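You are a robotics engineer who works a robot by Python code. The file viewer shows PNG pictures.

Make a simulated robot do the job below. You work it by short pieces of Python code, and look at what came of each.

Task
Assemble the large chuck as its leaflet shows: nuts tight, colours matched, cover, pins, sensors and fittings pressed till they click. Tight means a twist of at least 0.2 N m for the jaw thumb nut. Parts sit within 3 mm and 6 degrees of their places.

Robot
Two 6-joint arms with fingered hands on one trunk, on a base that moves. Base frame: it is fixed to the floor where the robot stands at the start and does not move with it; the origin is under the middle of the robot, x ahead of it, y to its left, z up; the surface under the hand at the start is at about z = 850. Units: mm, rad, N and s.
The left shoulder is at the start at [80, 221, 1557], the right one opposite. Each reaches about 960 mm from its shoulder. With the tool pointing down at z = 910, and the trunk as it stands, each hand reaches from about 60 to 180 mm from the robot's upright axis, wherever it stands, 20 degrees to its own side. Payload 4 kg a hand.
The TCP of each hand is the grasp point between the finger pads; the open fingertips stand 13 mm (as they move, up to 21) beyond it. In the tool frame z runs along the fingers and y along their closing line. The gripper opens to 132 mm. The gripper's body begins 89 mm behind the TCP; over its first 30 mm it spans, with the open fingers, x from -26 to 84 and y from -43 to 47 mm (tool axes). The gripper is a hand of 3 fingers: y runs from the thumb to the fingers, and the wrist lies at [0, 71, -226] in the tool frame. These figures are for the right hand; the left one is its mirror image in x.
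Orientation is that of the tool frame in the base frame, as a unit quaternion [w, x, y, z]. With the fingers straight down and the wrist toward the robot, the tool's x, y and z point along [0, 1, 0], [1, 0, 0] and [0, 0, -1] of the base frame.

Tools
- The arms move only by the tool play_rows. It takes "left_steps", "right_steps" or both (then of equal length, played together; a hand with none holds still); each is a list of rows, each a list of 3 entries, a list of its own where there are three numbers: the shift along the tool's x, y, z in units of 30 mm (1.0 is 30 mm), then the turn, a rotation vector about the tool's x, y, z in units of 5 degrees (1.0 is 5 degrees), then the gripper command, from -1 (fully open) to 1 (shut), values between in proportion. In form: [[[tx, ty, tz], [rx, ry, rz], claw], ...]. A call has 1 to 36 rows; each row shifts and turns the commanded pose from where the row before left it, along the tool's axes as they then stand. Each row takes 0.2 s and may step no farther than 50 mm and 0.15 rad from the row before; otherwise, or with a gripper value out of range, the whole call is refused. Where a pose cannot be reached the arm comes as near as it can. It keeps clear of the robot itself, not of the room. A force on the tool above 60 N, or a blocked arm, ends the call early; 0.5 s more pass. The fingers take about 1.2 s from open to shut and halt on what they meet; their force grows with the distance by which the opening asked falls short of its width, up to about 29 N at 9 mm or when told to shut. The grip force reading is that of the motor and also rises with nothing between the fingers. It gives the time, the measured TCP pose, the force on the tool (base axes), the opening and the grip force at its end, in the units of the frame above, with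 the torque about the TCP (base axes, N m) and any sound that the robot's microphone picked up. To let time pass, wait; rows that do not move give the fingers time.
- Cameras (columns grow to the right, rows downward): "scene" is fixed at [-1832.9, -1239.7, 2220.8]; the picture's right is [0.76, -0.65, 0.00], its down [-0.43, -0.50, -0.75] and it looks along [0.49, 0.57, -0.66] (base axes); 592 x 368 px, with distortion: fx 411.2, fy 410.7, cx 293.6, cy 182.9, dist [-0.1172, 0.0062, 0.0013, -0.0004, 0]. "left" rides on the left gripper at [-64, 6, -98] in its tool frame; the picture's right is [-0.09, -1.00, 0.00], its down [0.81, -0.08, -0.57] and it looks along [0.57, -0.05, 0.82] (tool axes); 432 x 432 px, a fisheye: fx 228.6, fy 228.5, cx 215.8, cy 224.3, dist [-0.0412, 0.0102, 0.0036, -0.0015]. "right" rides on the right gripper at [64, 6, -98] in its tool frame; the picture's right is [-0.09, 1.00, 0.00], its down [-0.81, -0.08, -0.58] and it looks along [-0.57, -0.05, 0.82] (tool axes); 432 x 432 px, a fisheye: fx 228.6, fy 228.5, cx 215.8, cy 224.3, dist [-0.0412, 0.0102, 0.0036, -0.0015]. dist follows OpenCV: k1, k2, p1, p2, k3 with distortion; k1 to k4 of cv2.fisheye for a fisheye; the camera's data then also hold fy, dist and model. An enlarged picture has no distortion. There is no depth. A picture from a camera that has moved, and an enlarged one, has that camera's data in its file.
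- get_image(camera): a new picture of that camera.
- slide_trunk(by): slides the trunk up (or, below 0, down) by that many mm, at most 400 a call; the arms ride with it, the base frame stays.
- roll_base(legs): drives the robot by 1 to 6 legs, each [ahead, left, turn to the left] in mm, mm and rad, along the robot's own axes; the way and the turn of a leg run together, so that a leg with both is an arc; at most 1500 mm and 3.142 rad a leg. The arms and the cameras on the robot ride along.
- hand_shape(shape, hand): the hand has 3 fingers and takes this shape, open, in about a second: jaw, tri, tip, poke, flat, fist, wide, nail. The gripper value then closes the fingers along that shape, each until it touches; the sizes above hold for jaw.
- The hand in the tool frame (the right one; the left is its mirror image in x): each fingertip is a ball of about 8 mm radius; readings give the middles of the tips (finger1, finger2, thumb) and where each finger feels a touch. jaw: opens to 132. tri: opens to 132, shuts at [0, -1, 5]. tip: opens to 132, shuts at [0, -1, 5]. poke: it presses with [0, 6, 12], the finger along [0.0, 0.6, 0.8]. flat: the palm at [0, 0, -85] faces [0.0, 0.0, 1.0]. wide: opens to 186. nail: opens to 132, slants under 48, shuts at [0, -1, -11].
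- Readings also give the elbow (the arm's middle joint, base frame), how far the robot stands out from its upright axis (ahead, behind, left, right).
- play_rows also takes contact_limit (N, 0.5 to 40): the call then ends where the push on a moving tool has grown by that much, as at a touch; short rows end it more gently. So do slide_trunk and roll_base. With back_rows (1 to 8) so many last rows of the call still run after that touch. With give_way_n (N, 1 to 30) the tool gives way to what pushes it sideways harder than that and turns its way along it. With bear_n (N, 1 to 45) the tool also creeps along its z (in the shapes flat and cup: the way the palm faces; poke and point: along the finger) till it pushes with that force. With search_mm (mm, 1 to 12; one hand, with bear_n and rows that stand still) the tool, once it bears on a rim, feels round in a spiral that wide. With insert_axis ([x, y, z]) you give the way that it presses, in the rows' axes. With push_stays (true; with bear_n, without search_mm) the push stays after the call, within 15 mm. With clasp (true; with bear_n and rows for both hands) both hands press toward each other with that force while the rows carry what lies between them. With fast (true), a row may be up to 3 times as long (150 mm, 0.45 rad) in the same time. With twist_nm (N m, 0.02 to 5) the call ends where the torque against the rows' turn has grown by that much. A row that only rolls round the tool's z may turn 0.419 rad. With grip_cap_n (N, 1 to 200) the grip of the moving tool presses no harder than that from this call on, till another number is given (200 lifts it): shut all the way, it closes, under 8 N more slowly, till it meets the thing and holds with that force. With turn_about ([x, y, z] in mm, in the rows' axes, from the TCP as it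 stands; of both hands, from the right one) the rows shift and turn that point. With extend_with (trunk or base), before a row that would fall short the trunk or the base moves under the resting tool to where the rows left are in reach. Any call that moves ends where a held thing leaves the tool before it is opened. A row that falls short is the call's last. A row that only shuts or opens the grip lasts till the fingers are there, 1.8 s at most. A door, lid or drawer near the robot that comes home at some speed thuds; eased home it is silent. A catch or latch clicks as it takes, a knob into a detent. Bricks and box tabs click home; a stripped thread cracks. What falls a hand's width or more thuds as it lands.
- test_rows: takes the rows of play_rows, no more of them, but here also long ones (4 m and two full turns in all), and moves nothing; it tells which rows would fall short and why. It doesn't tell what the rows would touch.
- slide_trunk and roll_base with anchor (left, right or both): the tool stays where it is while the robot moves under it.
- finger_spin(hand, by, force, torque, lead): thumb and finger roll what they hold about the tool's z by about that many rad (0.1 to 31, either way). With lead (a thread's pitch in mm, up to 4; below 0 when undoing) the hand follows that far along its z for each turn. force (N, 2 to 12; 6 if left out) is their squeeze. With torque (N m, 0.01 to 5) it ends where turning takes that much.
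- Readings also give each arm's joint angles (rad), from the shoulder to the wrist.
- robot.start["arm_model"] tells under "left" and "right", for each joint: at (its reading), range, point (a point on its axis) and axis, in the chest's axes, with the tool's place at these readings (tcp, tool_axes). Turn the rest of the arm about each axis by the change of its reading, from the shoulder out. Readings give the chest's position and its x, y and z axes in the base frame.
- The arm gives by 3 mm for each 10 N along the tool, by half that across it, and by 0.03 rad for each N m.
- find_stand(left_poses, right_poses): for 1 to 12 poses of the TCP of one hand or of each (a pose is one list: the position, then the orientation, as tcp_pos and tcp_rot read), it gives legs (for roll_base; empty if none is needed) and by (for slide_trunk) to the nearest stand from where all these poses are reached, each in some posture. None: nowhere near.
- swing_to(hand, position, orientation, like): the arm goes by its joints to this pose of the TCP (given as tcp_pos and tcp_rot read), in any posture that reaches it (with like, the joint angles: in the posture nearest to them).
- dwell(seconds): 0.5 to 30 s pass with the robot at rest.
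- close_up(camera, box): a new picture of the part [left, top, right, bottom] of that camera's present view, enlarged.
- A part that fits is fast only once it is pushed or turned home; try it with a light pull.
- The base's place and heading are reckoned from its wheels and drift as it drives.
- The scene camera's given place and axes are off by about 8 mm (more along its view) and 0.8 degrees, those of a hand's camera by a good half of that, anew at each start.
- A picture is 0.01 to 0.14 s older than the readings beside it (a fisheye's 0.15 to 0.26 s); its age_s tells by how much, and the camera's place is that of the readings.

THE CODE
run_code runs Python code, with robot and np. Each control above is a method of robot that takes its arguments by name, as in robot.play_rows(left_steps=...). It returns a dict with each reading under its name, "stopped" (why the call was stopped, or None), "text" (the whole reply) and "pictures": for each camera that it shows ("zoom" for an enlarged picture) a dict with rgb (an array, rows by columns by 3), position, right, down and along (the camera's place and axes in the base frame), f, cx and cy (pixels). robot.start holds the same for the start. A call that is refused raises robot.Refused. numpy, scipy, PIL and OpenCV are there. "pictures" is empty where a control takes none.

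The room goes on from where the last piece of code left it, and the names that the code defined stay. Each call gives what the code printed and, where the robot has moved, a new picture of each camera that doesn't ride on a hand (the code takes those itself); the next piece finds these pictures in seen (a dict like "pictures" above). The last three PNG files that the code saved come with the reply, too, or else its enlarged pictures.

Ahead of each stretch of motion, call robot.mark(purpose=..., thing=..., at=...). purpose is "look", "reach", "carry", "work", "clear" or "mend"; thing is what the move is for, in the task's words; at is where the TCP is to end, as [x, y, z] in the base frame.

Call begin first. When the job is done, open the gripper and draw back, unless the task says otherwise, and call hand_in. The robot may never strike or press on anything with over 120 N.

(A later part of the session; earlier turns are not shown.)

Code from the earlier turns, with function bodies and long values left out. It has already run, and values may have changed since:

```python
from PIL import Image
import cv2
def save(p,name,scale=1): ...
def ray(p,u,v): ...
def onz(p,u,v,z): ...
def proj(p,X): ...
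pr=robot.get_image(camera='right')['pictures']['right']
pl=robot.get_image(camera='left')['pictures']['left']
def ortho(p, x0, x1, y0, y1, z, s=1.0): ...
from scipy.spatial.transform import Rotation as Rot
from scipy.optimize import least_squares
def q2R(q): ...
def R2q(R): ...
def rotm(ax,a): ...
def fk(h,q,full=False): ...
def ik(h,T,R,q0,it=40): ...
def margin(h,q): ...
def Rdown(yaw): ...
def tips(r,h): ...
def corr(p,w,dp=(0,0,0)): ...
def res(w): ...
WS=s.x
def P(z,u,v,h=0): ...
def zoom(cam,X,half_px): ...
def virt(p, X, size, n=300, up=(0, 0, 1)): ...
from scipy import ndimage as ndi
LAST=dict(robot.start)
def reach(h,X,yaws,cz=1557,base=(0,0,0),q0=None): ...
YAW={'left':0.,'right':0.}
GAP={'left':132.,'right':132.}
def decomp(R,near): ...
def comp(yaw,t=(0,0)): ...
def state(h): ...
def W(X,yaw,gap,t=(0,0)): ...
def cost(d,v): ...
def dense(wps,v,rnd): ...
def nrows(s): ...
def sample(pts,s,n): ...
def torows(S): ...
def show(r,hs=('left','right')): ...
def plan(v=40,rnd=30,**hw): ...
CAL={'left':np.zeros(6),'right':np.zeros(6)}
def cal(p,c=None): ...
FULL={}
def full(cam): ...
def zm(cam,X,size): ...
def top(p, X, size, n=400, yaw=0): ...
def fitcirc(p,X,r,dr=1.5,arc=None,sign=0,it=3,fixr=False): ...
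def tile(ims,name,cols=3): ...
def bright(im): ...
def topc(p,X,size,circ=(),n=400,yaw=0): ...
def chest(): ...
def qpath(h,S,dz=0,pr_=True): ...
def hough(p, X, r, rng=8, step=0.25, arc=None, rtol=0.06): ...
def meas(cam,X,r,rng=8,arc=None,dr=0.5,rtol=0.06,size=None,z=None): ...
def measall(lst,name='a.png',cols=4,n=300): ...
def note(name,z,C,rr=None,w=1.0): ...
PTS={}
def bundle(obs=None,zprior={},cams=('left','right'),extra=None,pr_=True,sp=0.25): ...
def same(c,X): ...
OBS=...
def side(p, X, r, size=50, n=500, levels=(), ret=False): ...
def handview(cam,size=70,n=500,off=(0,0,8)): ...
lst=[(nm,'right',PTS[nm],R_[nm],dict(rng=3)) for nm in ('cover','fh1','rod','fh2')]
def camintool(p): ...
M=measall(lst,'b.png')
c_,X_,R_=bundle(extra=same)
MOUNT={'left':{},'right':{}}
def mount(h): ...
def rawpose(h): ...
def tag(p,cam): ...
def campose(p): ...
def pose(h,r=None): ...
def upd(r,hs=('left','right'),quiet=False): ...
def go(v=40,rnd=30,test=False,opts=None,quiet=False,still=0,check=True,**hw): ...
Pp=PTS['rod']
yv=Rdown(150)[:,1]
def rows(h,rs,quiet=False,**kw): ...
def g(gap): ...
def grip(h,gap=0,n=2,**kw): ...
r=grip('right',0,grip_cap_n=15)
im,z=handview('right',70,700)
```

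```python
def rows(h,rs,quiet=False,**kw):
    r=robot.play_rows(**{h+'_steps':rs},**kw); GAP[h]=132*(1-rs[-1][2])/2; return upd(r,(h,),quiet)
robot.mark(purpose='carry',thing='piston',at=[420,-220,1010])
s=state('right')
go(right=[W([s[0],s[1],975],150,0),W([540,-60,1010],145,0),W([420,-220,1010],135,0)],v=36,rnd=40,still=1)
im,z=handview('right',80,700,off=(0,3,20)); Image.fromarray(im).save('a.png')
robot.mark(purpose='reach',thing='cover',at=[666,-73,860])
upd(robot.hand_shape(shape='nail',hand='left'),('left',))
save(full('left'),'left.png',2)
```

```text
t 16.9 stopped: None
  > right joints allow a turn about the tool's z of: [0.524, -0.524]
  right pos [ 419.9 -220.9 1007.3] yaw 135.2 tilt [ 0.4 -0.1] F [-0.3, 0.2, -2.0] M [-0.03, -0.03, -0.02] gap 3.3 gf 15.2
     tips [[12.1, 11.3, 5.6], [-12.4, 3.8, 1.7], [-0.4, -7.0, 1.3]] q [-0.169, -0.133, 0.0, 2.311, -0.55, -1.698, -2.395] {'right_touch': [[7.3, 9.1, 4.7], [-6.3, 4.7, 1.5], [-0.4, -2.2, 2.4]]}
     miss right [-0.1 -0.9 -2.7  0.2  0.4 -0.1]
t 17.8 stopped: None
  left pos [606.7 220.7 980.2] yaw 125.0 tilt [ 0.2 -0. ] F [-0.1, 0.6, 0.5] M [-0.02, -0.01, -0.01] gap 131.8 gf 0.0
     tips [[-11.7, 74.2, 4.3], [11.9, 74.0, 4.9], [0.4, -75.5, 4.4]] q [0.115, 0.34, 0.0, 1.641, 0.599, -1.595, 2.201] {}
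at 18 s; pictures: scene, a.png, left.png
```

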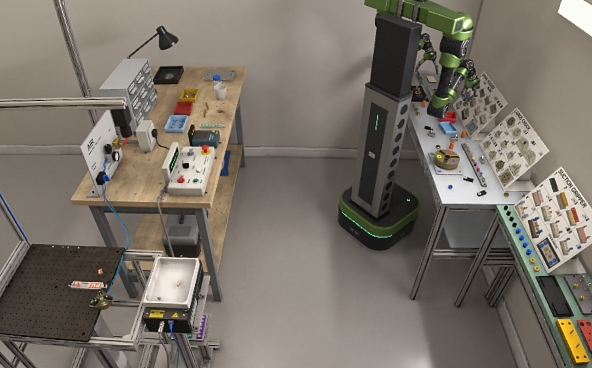

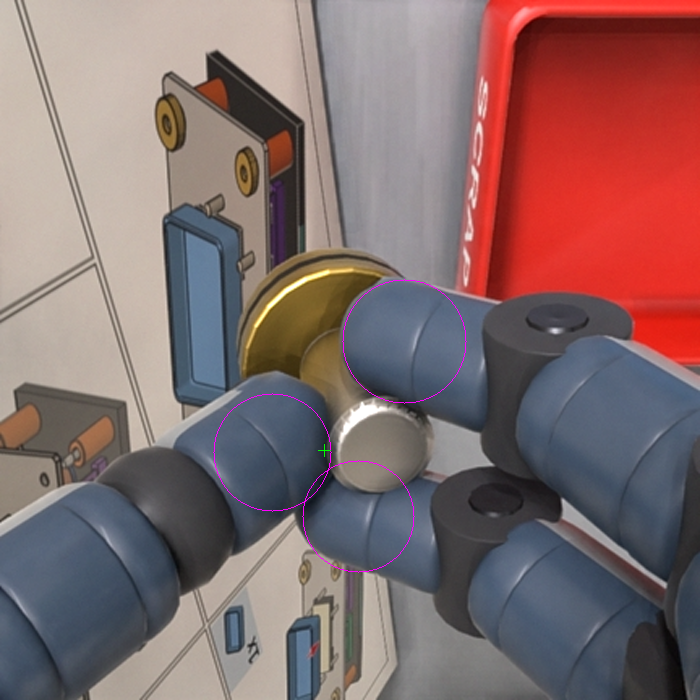

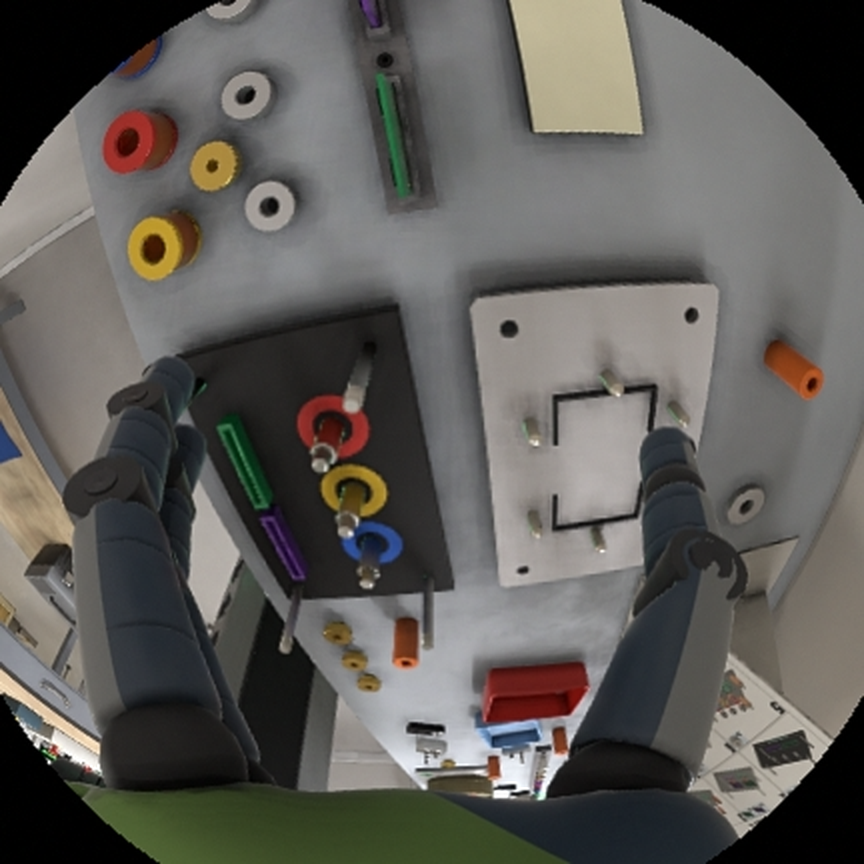

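```python
def circ_model(lst,step=5):
    P=[];D=[]
    for r,zz,*arc in lst:
        a=np.radians(np.arange(0,360,step) if not arc else np.arange(arc[0][0],arc[0][1],step)); P.append(np.stack([r*np.cos(a),r*np.sin(a),0*a+zz],1)); D.append(np.stack([-np.sin(a),np.cos(a),0*a],1))
    return np.vstack(P),np.vstack(D)
def line_model(segs,step=1.5):
    P=[];D=[]
    for a,b in segs:
        a=np.array(a,float);b=np.array(b,float);L=np.linalg.norm(b-a);n=max(2,int(L/step)); t=(np.arange(n)+0.5)/n
        P.append(a+t[:,None]*(b-a)); D.append(np.tile((b-a)/L,(n,1)))
    return np.vstack(P),np.vstack(D)
def joinm(*ms): return np.vstack([m[0] for m in ms]),np.vstack([m[1] for m in ms])
def fitpose(pics,model,X,R,free=(0,1,2,3,4),srch=(8,5,3,2,2),prior=None,thr=3.0):
    # X,R: object pose in the base frame; parameters: shift (base axes), turn (base axes)
    pics=pics if isinstance(pics,list) else [pics]; X=np.array(X,float); R=np.array(R); P,D=model; X0=X.copy(); R0=R.copy(); free=list(free)
    ims=[ndi.gaussian_filter(bright(p['rgb']).astype(np.float32),(0.8,0.8,0)) for p in pics]
    for k in srch:
        data=[]
        for p,img in zip(pics,ims):
            uv=proj(p,X+P@R.T); t=proj(p,X+(P+0.05*D)@R.T)-uv; t/=np.linalg.norm(t,axis=1,keepdims=True); nrm=np.stack([-t[:,1],t[:,0]],1)
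            ss=np.arange(-k-1,k+1.01,0.25); q=(uv[:,None,:]+ss[None,:,None]*nrm[:,None,:]).astype(np.float32)
            pf=cv2.remap(img,q[...,0],q[...,1],cv2.INTER_LINEAR); gr=np.linalg.norm(ndi.gaussian_filter1d(pf,2,axis=1,order=1),axis=2)*4
            gw=gr*np.exp(-0.5*(ss/(k*1.2))**2); j=gw[:,4:-4].argmax(1)+4; ii=np.arange(len(j)); ok=(gr[ii,j]>thr)&(gr[ii,j]>=gr[ii,j-1])&(gr[ii,j]>=gr[ii,j+1])&(uv.min(1)>3)&(uv.max(1)<428)
            data.append((p,ok,(uv+ss[j][:,None]*nrm)[ok],nrm[ok]))
        def ap(x):
            d=np.zeros(6); d[free]=x; return X+d[:3],Rot.from_rotvec(d[3:]/50).as_matrix()@R
        def f(x):
            Xn,Rn=ap(x); o=[((proj(p,Xn+P[ok]@Rn.T)-e)*nr).sum(1) for p,ok,e,nr in data]
            if prior is not None: o.append(np.r_[Xn-X0,np.degrees(Rot.from_matrix(Rn@R0.T).as_rotvec())]/np.array(prior))
            return np.concatenate(o)
        s=least_squares(f,np.zeros(len(free)),loss='cauchy',f_scale=max(0.5,k/4)); X,R=ap(s.x)
    return X,R,(int((np.abs(s.fun)<0.8).sum()),len(P)*len(pics))
def overlay(p,model,X,R,n=800,extra=()):
    k=n/432; im=cv2.resize(bright(p['rgb']),(n,n),interpolation=cv2.INTER_CUBIC)
    for col,pts in [((255,0,255),X+model[0]@R.T)]+[((0,255,0),e) for e in extra]:
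        for u,v in proj(p,pts):
            if abs(u)<2000 and abs(v)<2000: cv2.circle(im,(int(round((u+.5)*k-.5)),int(round((v+.5)*k-.5))),1,col,-1)
    return im
def fitpts(p,model_list,X,R,clicks,n=700):
    # rough pose from clicked points on each circle
    def ap(x): return X+x[:3],Rot.from_rotvec([x[3],x[4],0]).as_matrix()@R
    def f(x):
        Xn,Rn=ap(x); o=[]
        for c,pts in zip(model_list,clicks):
            uv=proj(p,Xn+circ_model([c],0.5)[0]@Rn.T)*n/432
            o+=[np.linalg.norm(uv-np.array(q),axis=1).min() for q in pts]
        return np.r_[o,x[3:]*2]
    return ap(least_squares(f,np.zeros(5),diff_step=1e-2,x_scale=[1,1,1,.03,.03]).x)
T,R=pose('right')
def Rup(h):  # upright object frame that rides with the tool
    return pose(h)[1]@np.diag([-1,1,-1.])
PIST=[(5.78,0),(15.8,-30.3,(95,215)),(15.8,-42.5,(150,200))]
X0=T+R@np.array([0.3,7,-1.5]); R0=Rot.from_rotvec(R[:,0]*np.radians(7)).as_matrix()@Rup('right')
ims=[]
for a in (7,10):
    R0=Rot.from_rotvec(R[:,0]*np.radians(a)).as_matrix()@Rup('right'); ims.append(overlay(z,circ_model(PIST),X0,R0,600))
tile(ims,'a.png',2)
```

```text
at 18 s; pictures: a.png
```

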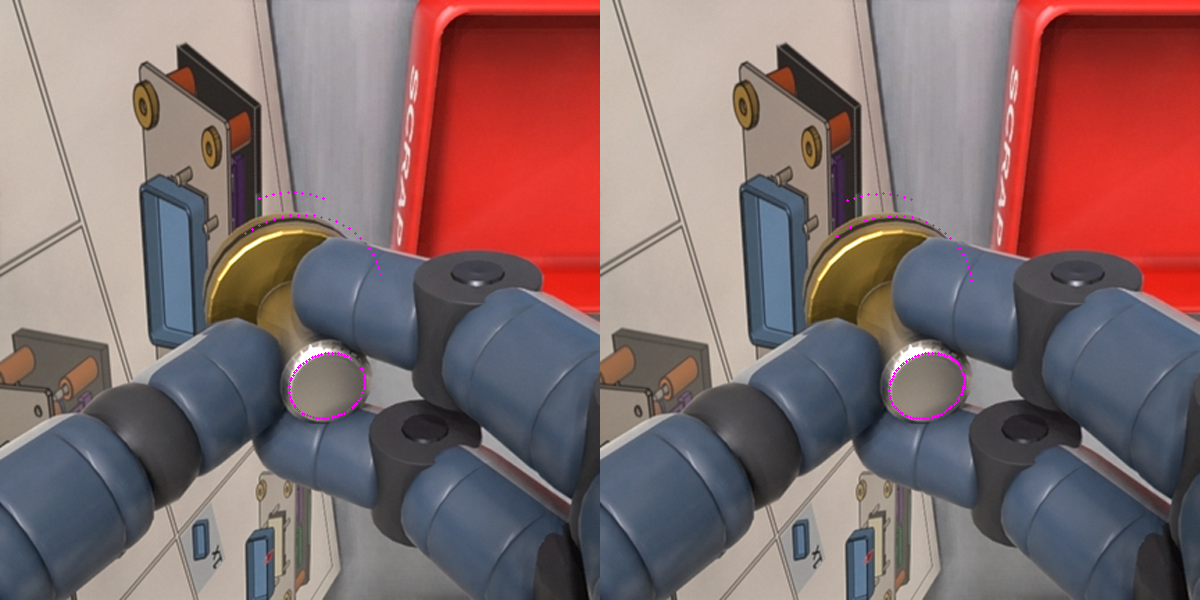

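```python
ML=[(5.78,0),(15.4,-30.0),(15.8,-42.5),(7,-30)]
X1,R1=fitpts(z,ML,X0,R0,[[(291,388),(328,353),(365,383),(327,419)],[(211,305),(222,268),(248,242),(275,231),(297,230)],[(270,214),(295,212),(320,219)],[(258,320),(268,295),(290,285)]],600)
def intool(h,X,Ro):
    T,R=pose(h); return R.T@(X-T),R.T@Ro
def lean(h,X,Ro):
    a,b=intool(h,X,Ro); print('in tool',np.round(a,2).tolist(),'axis lean deg (x,y)',np.degrees(b[:2,2]).round(1)); return a,b
lean('right',X1,R1)
PIST=[(5.78,0),(15.4,-30.0,(170,275)),(15.8,-42.5,(160,215)),(7,-30,(190,270))]
X2,R2,n_=fitpose(z,circ_model(PIST),X1,R1,srch=(3,2,2)); print(n_); lean('right',X2,R2)
tile([overlay(z,circ_model(ML),X1,R1,600),overlay(z,circ_model(PIST),X2,R2,600)],'a.png',2)
```

```text
in tool [1.91, 7.15, -4.18] axis lean deg (x,y) [6.4 8.2]
(60, 120)
in tool [1.31, 6.9, -3.04] axis lean deg (x,y) [6.9 7.9]
at 18 s; pictures: a.png
```

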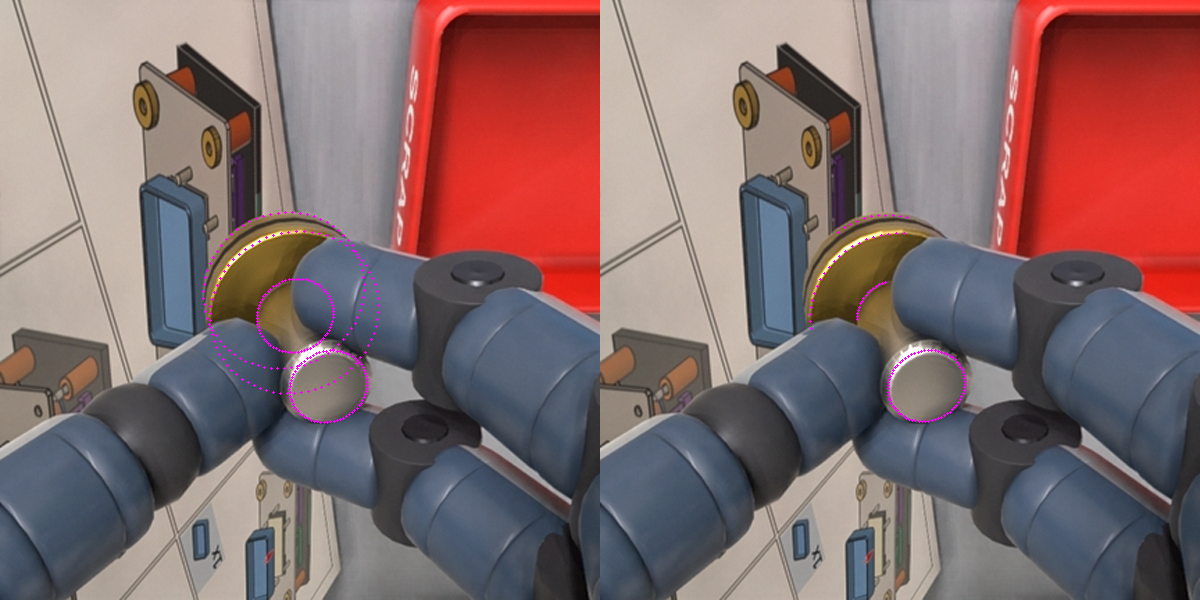

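```python
HELD={'right':intool('right',X2,R2)}
def scenez(X,half):
    p=corr(robot.get_image(camera='scene')['pictures']['scene'],WS); u,v=proj(p,X)[0]
    return corr(robot.close_up(camera='scene',box=[int(u-half*1.55),int(max(0,v-half)),int(min(592,u+half*1.55)),int(v+half)])['pictures']['zoom'],WS)
ims=[]
for h in ('right','left'):
    T,R=pose(h); zz=scenez(T+[0,0,110],28); im=cv2.resize(zz['rgb'],None,fx=2,fy=2,interpolation=cv2.INTER_CUBIC)
    for zt in (0,-100,-150,-200):
        for ax,col in ((0,(255,0,0)),(1,(0,255,0))):
            for d in (-75,-50,-25,0,25,50,75):
                P=np.array([0,0,zt],float); P[ax]=d; u,v=proj(zz,T+R@P)[0]*2; cv2.circle(im,(int(u),int(v)),4 if d>0 else 2,col,-1)
    ims.append(im)
tile(ims,'a.png',1)
```

```text
at 18 s; pictures: a.png
```

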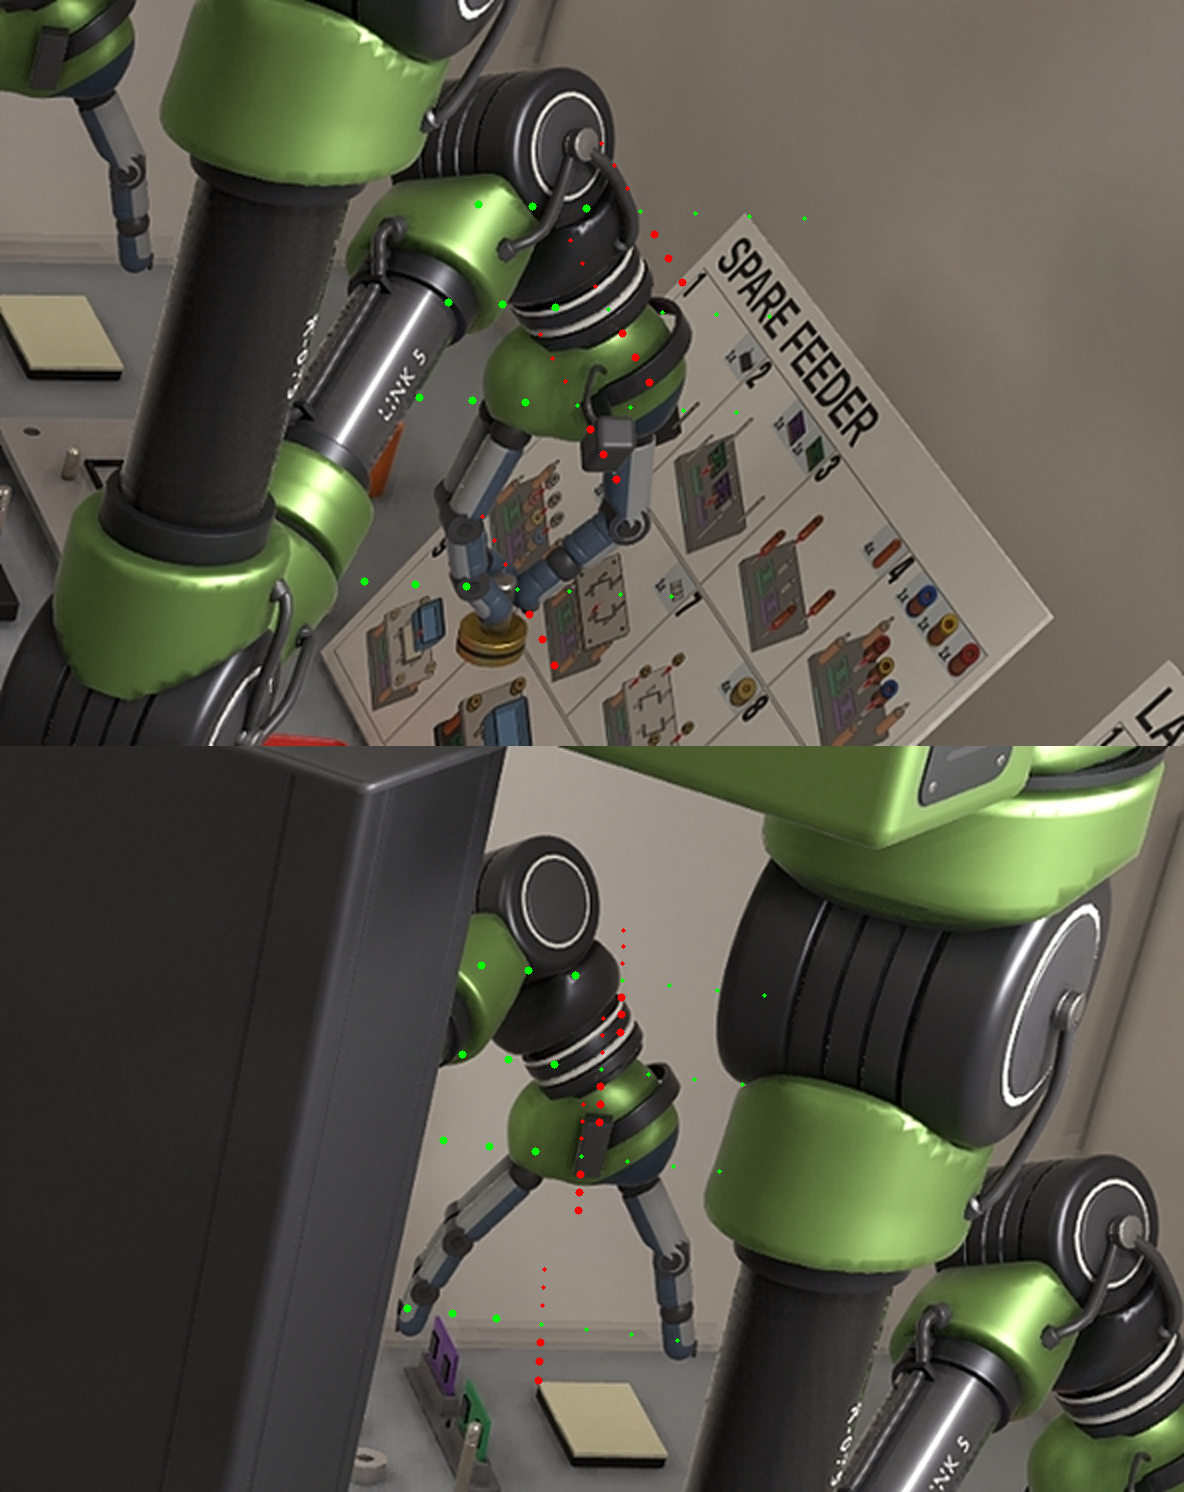

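```python
Pc=PTS['cover']
go(left=[W([Pc[0],Pc[1]+8,960],120,60),W([Pc[0],Pc[1],885],120,47)],v=36,rnd=50,still=2)
im,z=handview('left',100,800); Image.fromarray(im).save('a.png')
M=measall([(nm,'left',PTS[nm],R_[nm],dict(rng=3)) for nm in ('cover','fh1')],'b.png')
for (nm,cam),v in M.items(): print(nm,v[1]-PTS[nm])
```

```text
t 21.6 stopped: None
  > left joints allow a turn about the tool's z of: [0.524, -0.349]
  left pos [667.7 -74.2 885.8] yaw 120.2 tilt [-0. -0.] F [0.4, -1.2, -1.3] M [-0.03, 0.02, 0.0] gap 46.9 gf 0.1
     tips [[-11.8, 31.0, -11.3], [11.7, 30.8, -11.1], [0.3, -33.0, -12.3]] q [-0.4, 0.66, 0.0, 0.846, 0.487, -0.972, 2.33] {}
     miss left [ 1.6 -1.3  0.8  0.2 -0.  -0. ]
cover left [665.8 -70.8 855. ] 19.11 0.03
fh1 left [583.4 -26.4 864. ] 5.11 0.24
cover [-0.3  2.1  0. ]
fh1 [-3.2 -1.6  0. ]
at 22 s; pictures: scene, a.png, b.png
```

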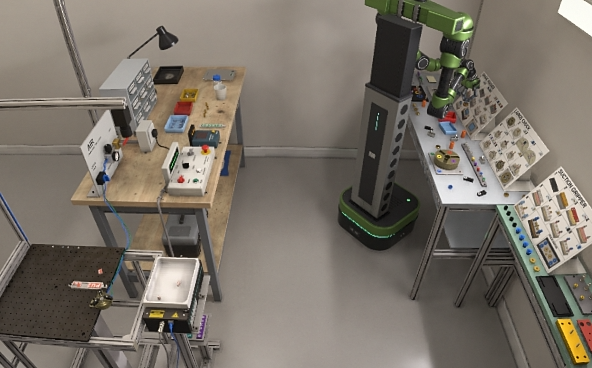

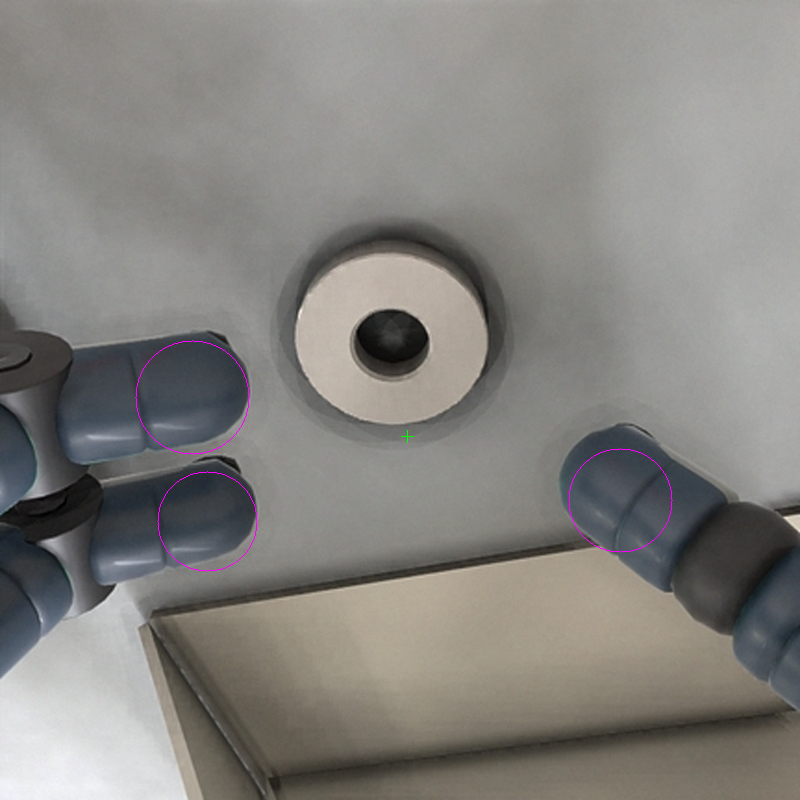

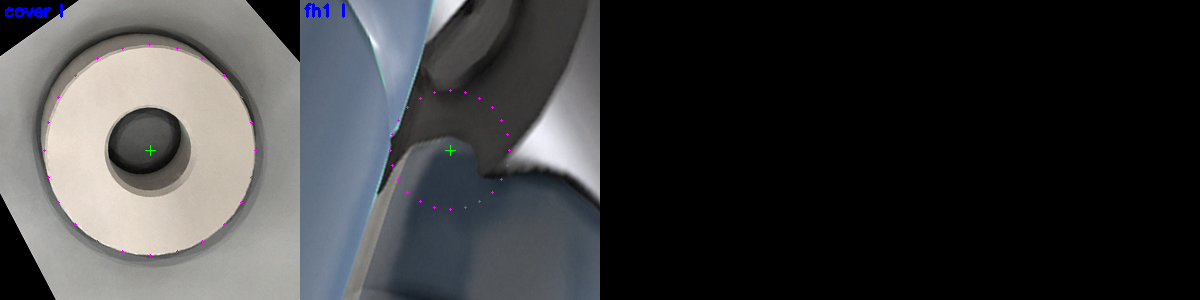

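```python
Pc=M[('cover','left')][1]; yv=Rdown(120)[:,1]
go(left=[W(np.r_[Pc[:2]-0.9*yv[:2],853],120,47)],v=14,opts=dict(contact_limit=4))
r=rows('left',[[[0,0,0],[0,0,0],g(47)]]*4,bear_n=3)
im,z=handview('left',90,700,off=(0,0,-5)); Image.fromarray(im).save('a.png')
```

```text
t 23.4 stopped: None
  > left joints allow a turn about the tool's z of: [0.349, -0.524]
  left pos [667.  -70.4 853.8] yaw 119.8 tilt [0.1 0.1] F [-0.2, -0.5, -0.1] M [0.01, 0.02, -0.03] gap 46.9 gf 0.0
     tips [[-11.8, 31.0, -11.3], [11.7, 30.8, -11.1], [0.3, -33.0, -12.3]] q [-0.394, 0.693, 0.0, 0.689, 0.539, -0.871, 2.241] {}
     miss left [ 0.8  1.3  0.8 -0.2  0.1  0.1]
t 24.5 stopped: None
  > left joints allow a turn about the tool's z of: [0.349, -0.524]
  left pos [667.3 -70.5 848.7] yaw 119.7 tilt [0.1 0.1] F [-0.7, 1.0, 0.9] M [0.02, 0.01, -0.01] gap 46.9 gf 0.1
     tips [[-11.8, 31.0, -11.3], [11.7, 30.8, -11.1], [0.3, -33.0, -12.3]] q [-0.394, 0.698, 0.0, 0.663, 0.548, -0.853, 2.227] {'left_touch': [None, None, [-2.6, -32.9, -0.8]]}
at 25 s; pictures: scene, a.png
```

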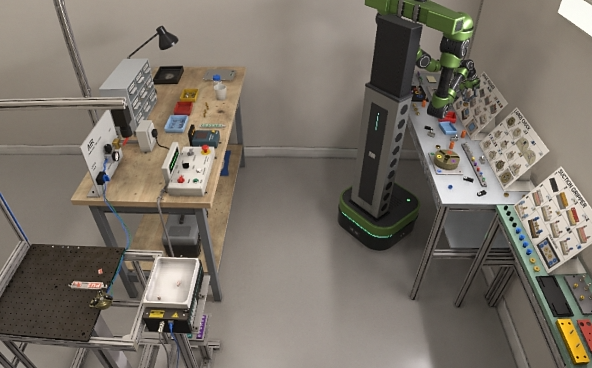

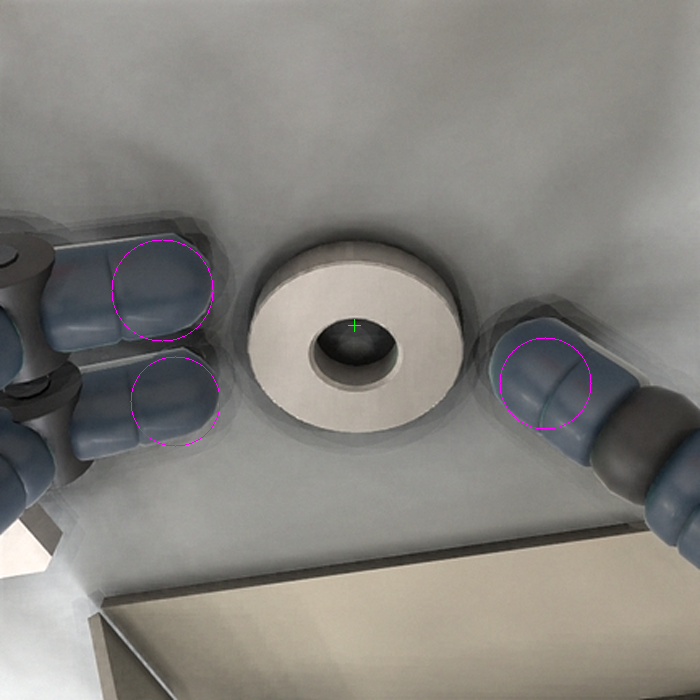

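```python
r=rows('left',[[[0,0,0],[0,0,0],1.0]]*3,bear_n=3,grip_cap_n=6)
im1,z=handview('left',90,600,off=(0,0,-5))
robot.mark(purpose='carry',thing='cover',at=[470,120,1010])
r=rows('left',[[[0,0,-8/30],[0,0,0],1.0]]*4)
im2,z=handview('left',90,600,off=(0,0,-5)); tile([im1,im2],'a.png',2)
```

```text
t 26.7 stopped: None
  > left joints allow a turn about the tool's z of: [0.349, -0.524]
  left pos [666.6 -70.7 847.1] yaw 119.7 tilt [-0.   0.1] F [0.6, 0.8, 4.1] M [-0.01, -0.01, -0.01] gap 29.9 gf 4.6
     tips [[-12.2, 21.8, -11.3], [11.3, 24.4, -11.0], [0.1, -22.8, -11.9]] q [-0.394, 0.705, 0.0, 0.646, 0.553, -0.846, 2.22] {'left_touch': [[-8.7, 16.3, -7.4], [8.9, 17.4, -8.8], [2.1, -18.1, -9.8]]}
t 27.8 stopped: stopped in row 4 (left hand): the held thing left the tool; the commanded pose is now the measured one
  > left joints allow a turn about the tool's z of: [0.349, -0.524]
  > stopped in row 4 (left hand): the held thing left the tool; the commanded pose is now the measured one
  left pos [666.4 -69.5 860.5] yaw 119.6 tilt [0.  0.1] F [1.1, 0.2, -0.2] M [-0.04, -0.03, -0.03] gap 15.0 gf 0.0
     tips [[-12.0, 15.1, -11.4], [12.1, 16.0, -11.4], [-0.2, -15.7, -11.8]] q [-0.393, 0.675, 0.0, 0.738, 0.525, -0.901, 2.26] {}
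at 28 s; pictures: scene, a.png
```

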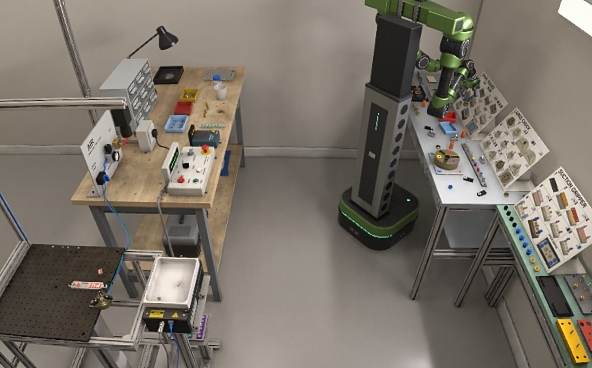

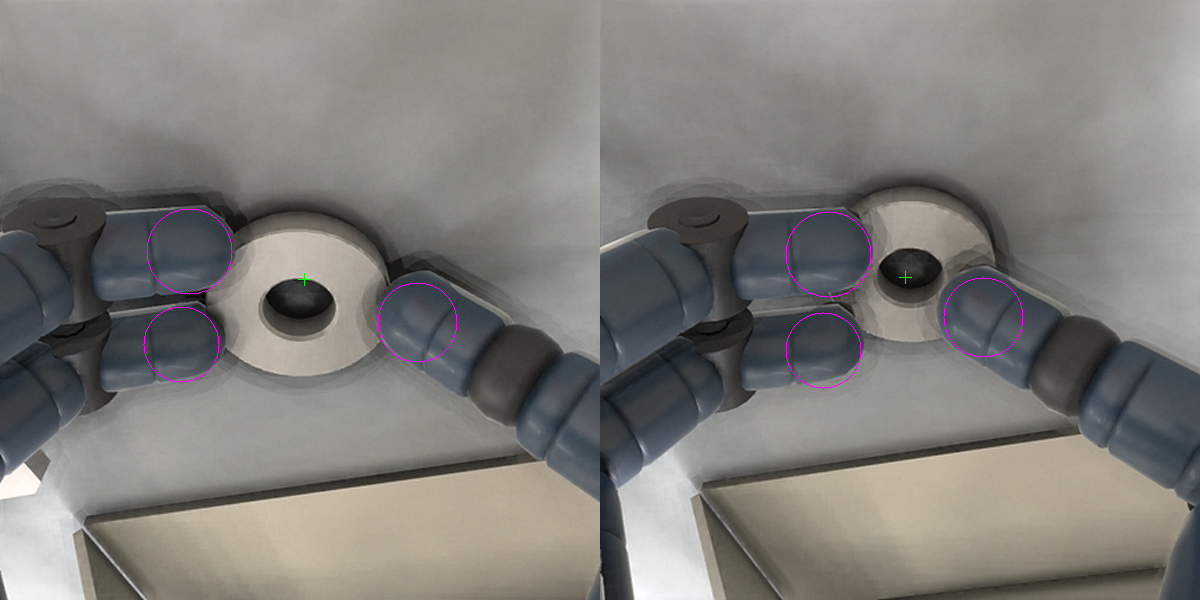

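```python
robot.mark(purpose='mend',thing='cover',at=[666,-71,856])
s=state('left'); GAP['left']=15
go(left=[W([s[0],s[1],897],120,40)],v=20)
upd(robot.hand_shape(shape='tip',hand='left'),('left',)); GAP['left']=132
z,C,rr,e=meas('left',[666,-71,855],19.2,6); print(C,rr,e); Pc=C
yv=Rdown(120)[:,1]
go(left=[W(np.r_[Pc[:2]-1.2*yv[:2],888],120,60),W(np.r_[Pc[:2]-1.2*yv[:2],872],120,44)],v=14,still=2)
im,z=handview('left',90,800,off=(0,0,8)); Image.fromarray(im).save('a.png')
```

```text
t 29.3 stopped: None
  > left joints allow a turn about the tool's z of: [0.698, -0.349]
  left pos [667.  -70.  897.1] yaw 120.2 tilt [0.1 0. ] F [0.0, 0.7, 0.4] M [0.02, 0.01, 0.01] gap 39.2 gf 0.1
     tips [[-11.6, 27.2, -11.2], [12.2, 27.3, -10.9], [-1.0, -29.6, -12.7]] q [-0.394, 0.639, 0.0, 0.913, 0.473, -1.016, 2.351] {}
     miss left [ 0.7 -0.5  0.1  0.2  0.1  0. ]
t 30.2 stopped: None
  left pos [667.3 -69.7 897.1] yaw 120.2 tilt [0.1 0. ] F [-0.8, 0.7, 0.0] M [0.01, -0.01, 0.0] gap 131.4 gf 0.0
     tips [[-11.6, 71.0, 6.1], [12.2, 71.4, 6.0], [0.2, -73.6, 5.1]] q [-0.394, 0.641, 0.0, 0.911, 0.475, -1.018, 2.351] {}
[665.4 -72.3 855. ] 19.169190745339566 0.032353123918600346
t 32.4 stopped: None
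  > left joints allow a turn about the tool's z of: [0.524, -0.349]
  left pos [665.  -73.  870.1] yaw 120.1 tilt [0.1 0.1] F [0.3, 0.3, 0.0] M [-0.01, 0.03, 0.01] gap 44.2 gf 0.1
     tips [[-12.0, 29.8, 4.9], [11.5, 31.4, 5.0], [0.1, -30.4, 4.3]] q [-0.401, 0.663, 0.0, 0.796, 0.499, -0.93, 2.307] {}
     miss left [-1.   0.3 -1.9  0.1  0.1  0.1]
at 32 s; pictures: scene, a.png
```

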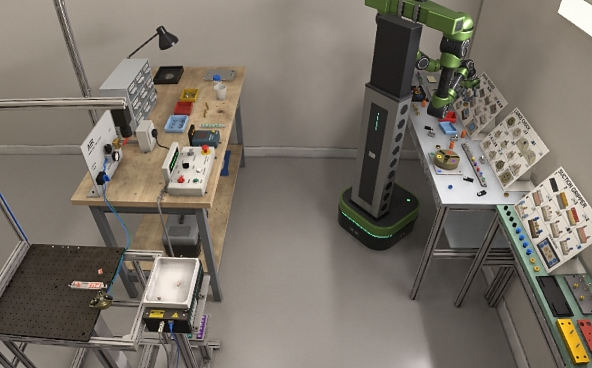

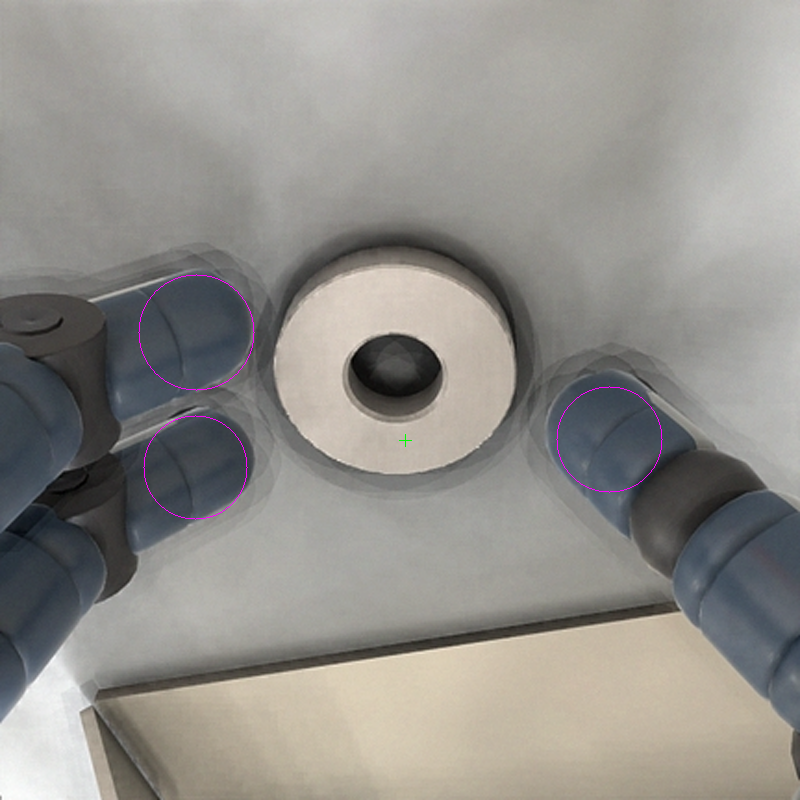

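```python
r=rows('left',[[[0,0,0.1],[0,0,0],g(44)]]+[[[0,0,0],[0,0,0],g(44)]]*7,bear_n=7)
print(r.get('left_mean force'))
T,R=pose('left'); print('tip centres',(T+np.array(LAST['left_fingertips'])@R.T))
im,z=handview('left',90,700,off=(0,0,8)); Image.fromarray(im).save('a.png')
```

```text
t 34.3 stopped: None
  > left joints allow a turn about the tool's z of: [0.524, -0.349]
  left pos [665.6 -73.7 863.3] yaw 120.1 tilt [-0. -0.] F [-1.9, 0.7, 7.0] M [-0.04, -0.02, -0.02] gap 43.4 gf 0.0
     tips [[-12.0, 29.8, 4.9], [12.6, 29.9, 5.3], [0.4, -29.1, 4.3]] q [-0.401, 0.677, 0.0, 0.745, 0.515, -0.899, 2.281] {'left_touch': [[-11.8, 29.4, 14.5], [10.8, 29.9, 13.5], [-0.8, -32.9, 13.9]]}
[-0.43, 1.08, 5.88]
tip centres [[661.1 -41.9 858.4]
 [639.7 -54.1 858. ]
 [679.8 -99.1 859. ]]
at 34 s; pictures: scene, a.png
```

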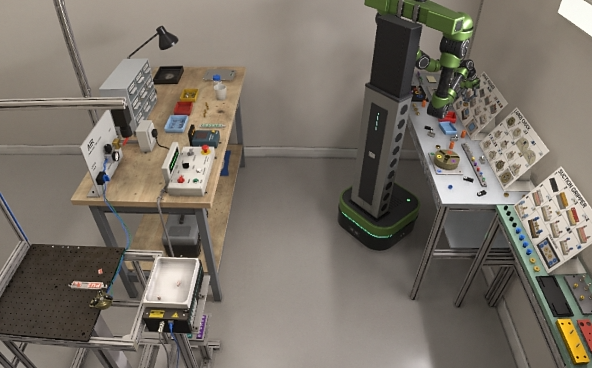

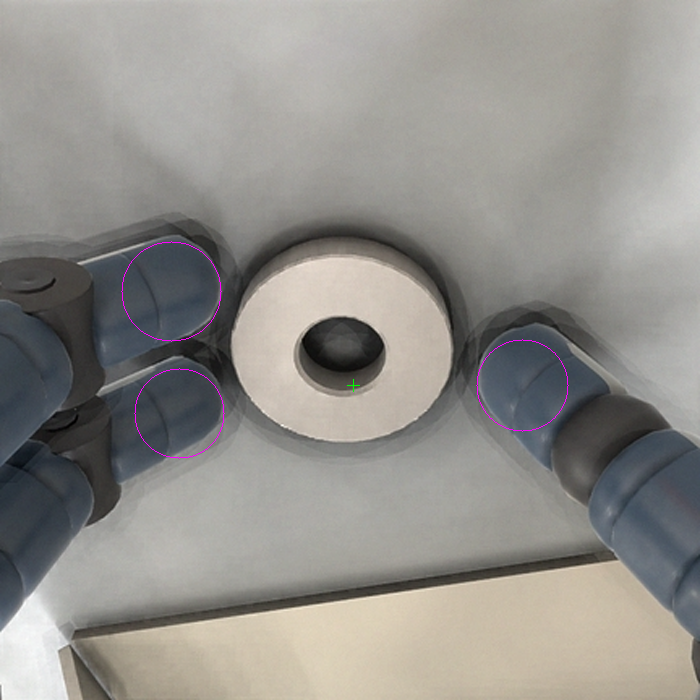

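```python
r=rows('left',[[[0,0,0],[0,0,0],1.0]]*6,bear_n=7,grip_cap_n=16)
T,R=pose('left'); print('tip centres',(T+np.array(LAST['left_fingertips'])@R.T)); print(T+np.array([t for t in r['left_touch'] if t])@R.T)
im1,z=handview('left',90,600,off=(0,0,8)); Image.fromarray(im1).save('a.png')
```

```text
t 35.8 stopped: None
  > left joints allow a turn about the tool's z of: [0.349, -0.349]
  left pos [666.  -74.5 863.5] yaw 120.2 tilt [-0.1 -0.2] F [0.4, 0.0, 6.2] M [-0.04, -0.03, 0.01] gap 31.2 gf 5.3
     tips [[-12.9, 22.3, 4.4], [12.1, 22.8, 5.0], [0.2, -23.0, 2.7]] q [-0.401, 0.677, 0.0, 0.744, 0.517, -0.894, 2.281] {'left_touch': [[-10.0, 17.1, 7.6], [9.6, 18.2, 8.1], [1.2, -17.5, 7.2]]}
tip centres [[665.9 -48.8 859.1]
 [644.1 -60.9 858.4]
 [677.4 -94.5 860.9]]
[[666.1 -54.7 855.9]
 [648.6 -63.6 855.4]
 [673.8 -90.3 856.4]]
at 36 s; pictures: scene, a.png
```

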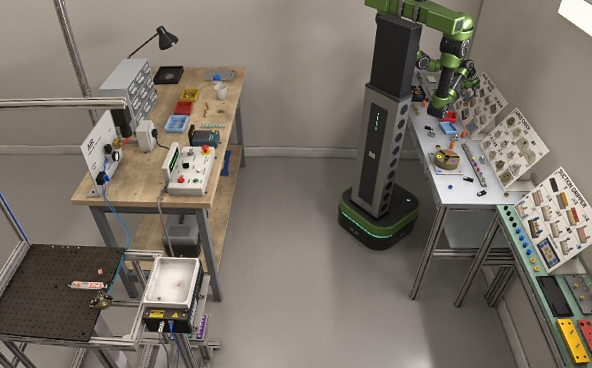

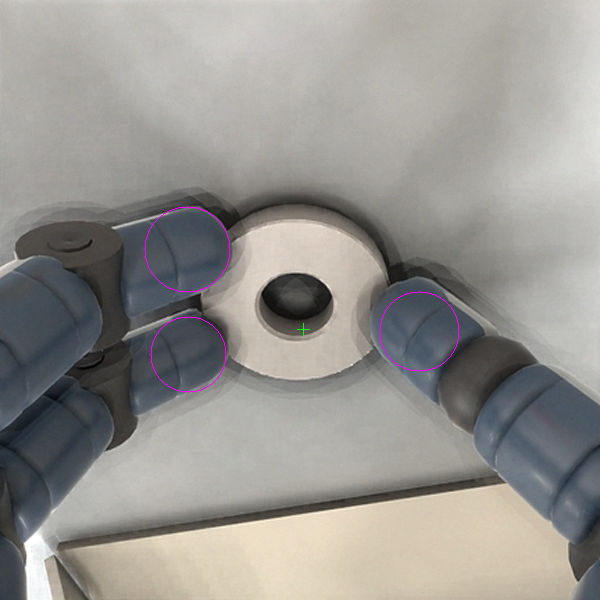

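```python
def tipinfo(h):
    T,R=pose(h); c=np.array(LAST[h+'_fingertips']); print('centres z',(T+c@R.T)[:,2])
    for i,t in enumerate(LAST.get(h+'_touch') or []):
        if t: d=R@(np.array(t)-c[i]); print('  touch',i,T+R@np.array(t),'dist %.1f'%np.linalg.norm(d),'down %.0f deg'%np.degrees(np.arctan2(-d[2],np.hypot(d[0],d[1]))))
_upd=upd
def upd(r,hs=('left','right'),quiet=False):
    for h in ('left','right'): LAST.pop(h+'_touch',None); LAST.pop(h+'_mean force',None)
    return _upd(r,hs,quiet)
# rotation about tool x: negative angle takes the thumb (-y) toward +z (down)
r=rows('left',[[[0,0,0],[-0.3,0,0],1.0]]*2+[[[0,0,0],[0,0,0],1.0]]*6,bear_n=10,grip_cap_n=16,turn_about=[0,22,13])
tipinfo('left')
im1,z=handview('left',90,600,off=(0,0,8)); Image.fromarray(im1).save('a.png')
```

```text
t 37.6 stopped: None
  > left joints allow a turn about the tool's z of: [0.349, -0.349]
  left pos [669.4 -76.  864. ] yaw 120.0 tilt [2.  0.9] F [-1.4, 1.6, 10.6] M [-0.16, -0.05, -0.01] gap 33.0 gf 4.8
     tips [[-11.6, 22.5, 4.3], [11.8, 23.5, 5.2], [0.2, -23.0, 2.7]] q [-0.412, 0.728, 0.0, 0.658, 0.489, -0.888, 2.288] {'left_touch': [[-10.0, 18.1, 7.6], [9.6, 17.8, 7.7], [1.0, -20.7, 10.3]]}
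centres z [860.6 859.6 860.4]
  touch 0 [668.9 -55.1 857.1] dist 5.7 down 37 deg
  touch 1 [652.1 -65.2 856.9] dist 6.6 down 24 deg
  touch 2 [678.7 -94.1 852.9] dist 8.0 down 70 deg
at 38 s; pictures: scene, a.png
```

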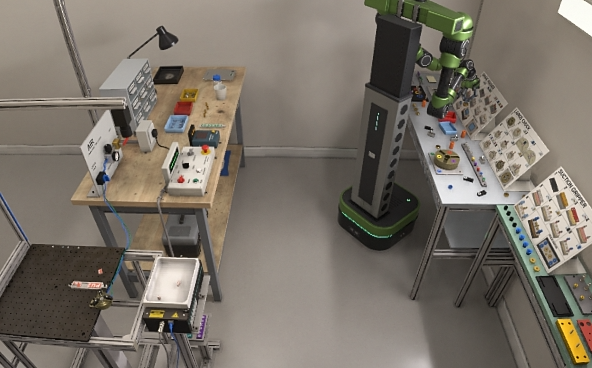

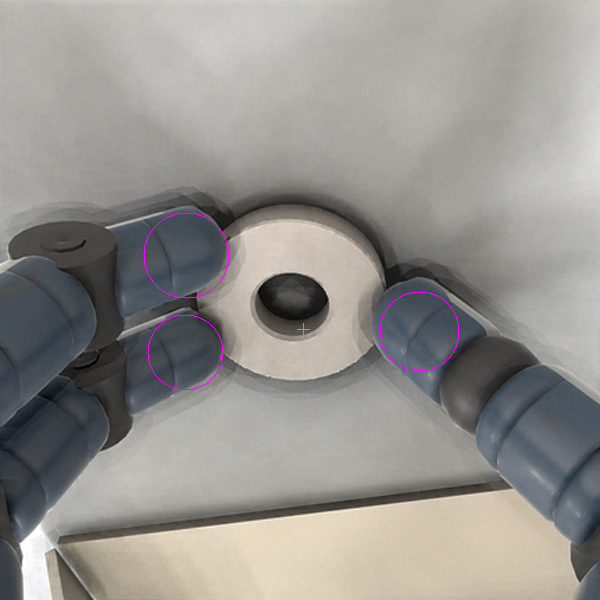

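```python
a_=np.radians(-39.55); N=np.array([np.cos(a_),np.sin(a_),0]); U=np.array([-np.sin(a_),np.cos(a_),0])
def un(X): return np.array([np.dot(X,U),np.dot(X,N),X[2]])
save(full('left'),'left.png',2); save(full('right'),'right.png',2)
p0=tag(pr,'right')
for uv in ((560,580),(700,465),(860,292),(357,265),(640,470)): print(uv,un(onz(p0,uv[0]/2,uv[1]/2,848)))
p1=tag(pl,'left')
for uv in ((0,440),(100,525),(200,595),(345,668),(480,598)): print(uv,un(onz(p1,uv[0]/2,uv[1]/2,848)))
zz=robot.close_up(camera='scene',box=[400,20,592,368])['pictures']['zoom']; save(zz,'a.png',2)
```

```text
(560, 580) [195.9 691.  848. ]
(700, 465) [322.1 695.2 848. ]
(860, 292) [485.4 701.9 848. ]
(357, 265) [299.8 470.5 848. ]
(640, 470) [294.9 660.8 848. ]
(0, 440) [825.  514.6 848. ]
(100, 525) [824.4 401.9 848. ]
(200, 595) [827.1 303.6 848. ]
(345, 668) [822.8 158.1 848. ]
(480, 598) [663.  159.3 848. ]
at 38 s; pictures: left.png, right.png, a.png
```

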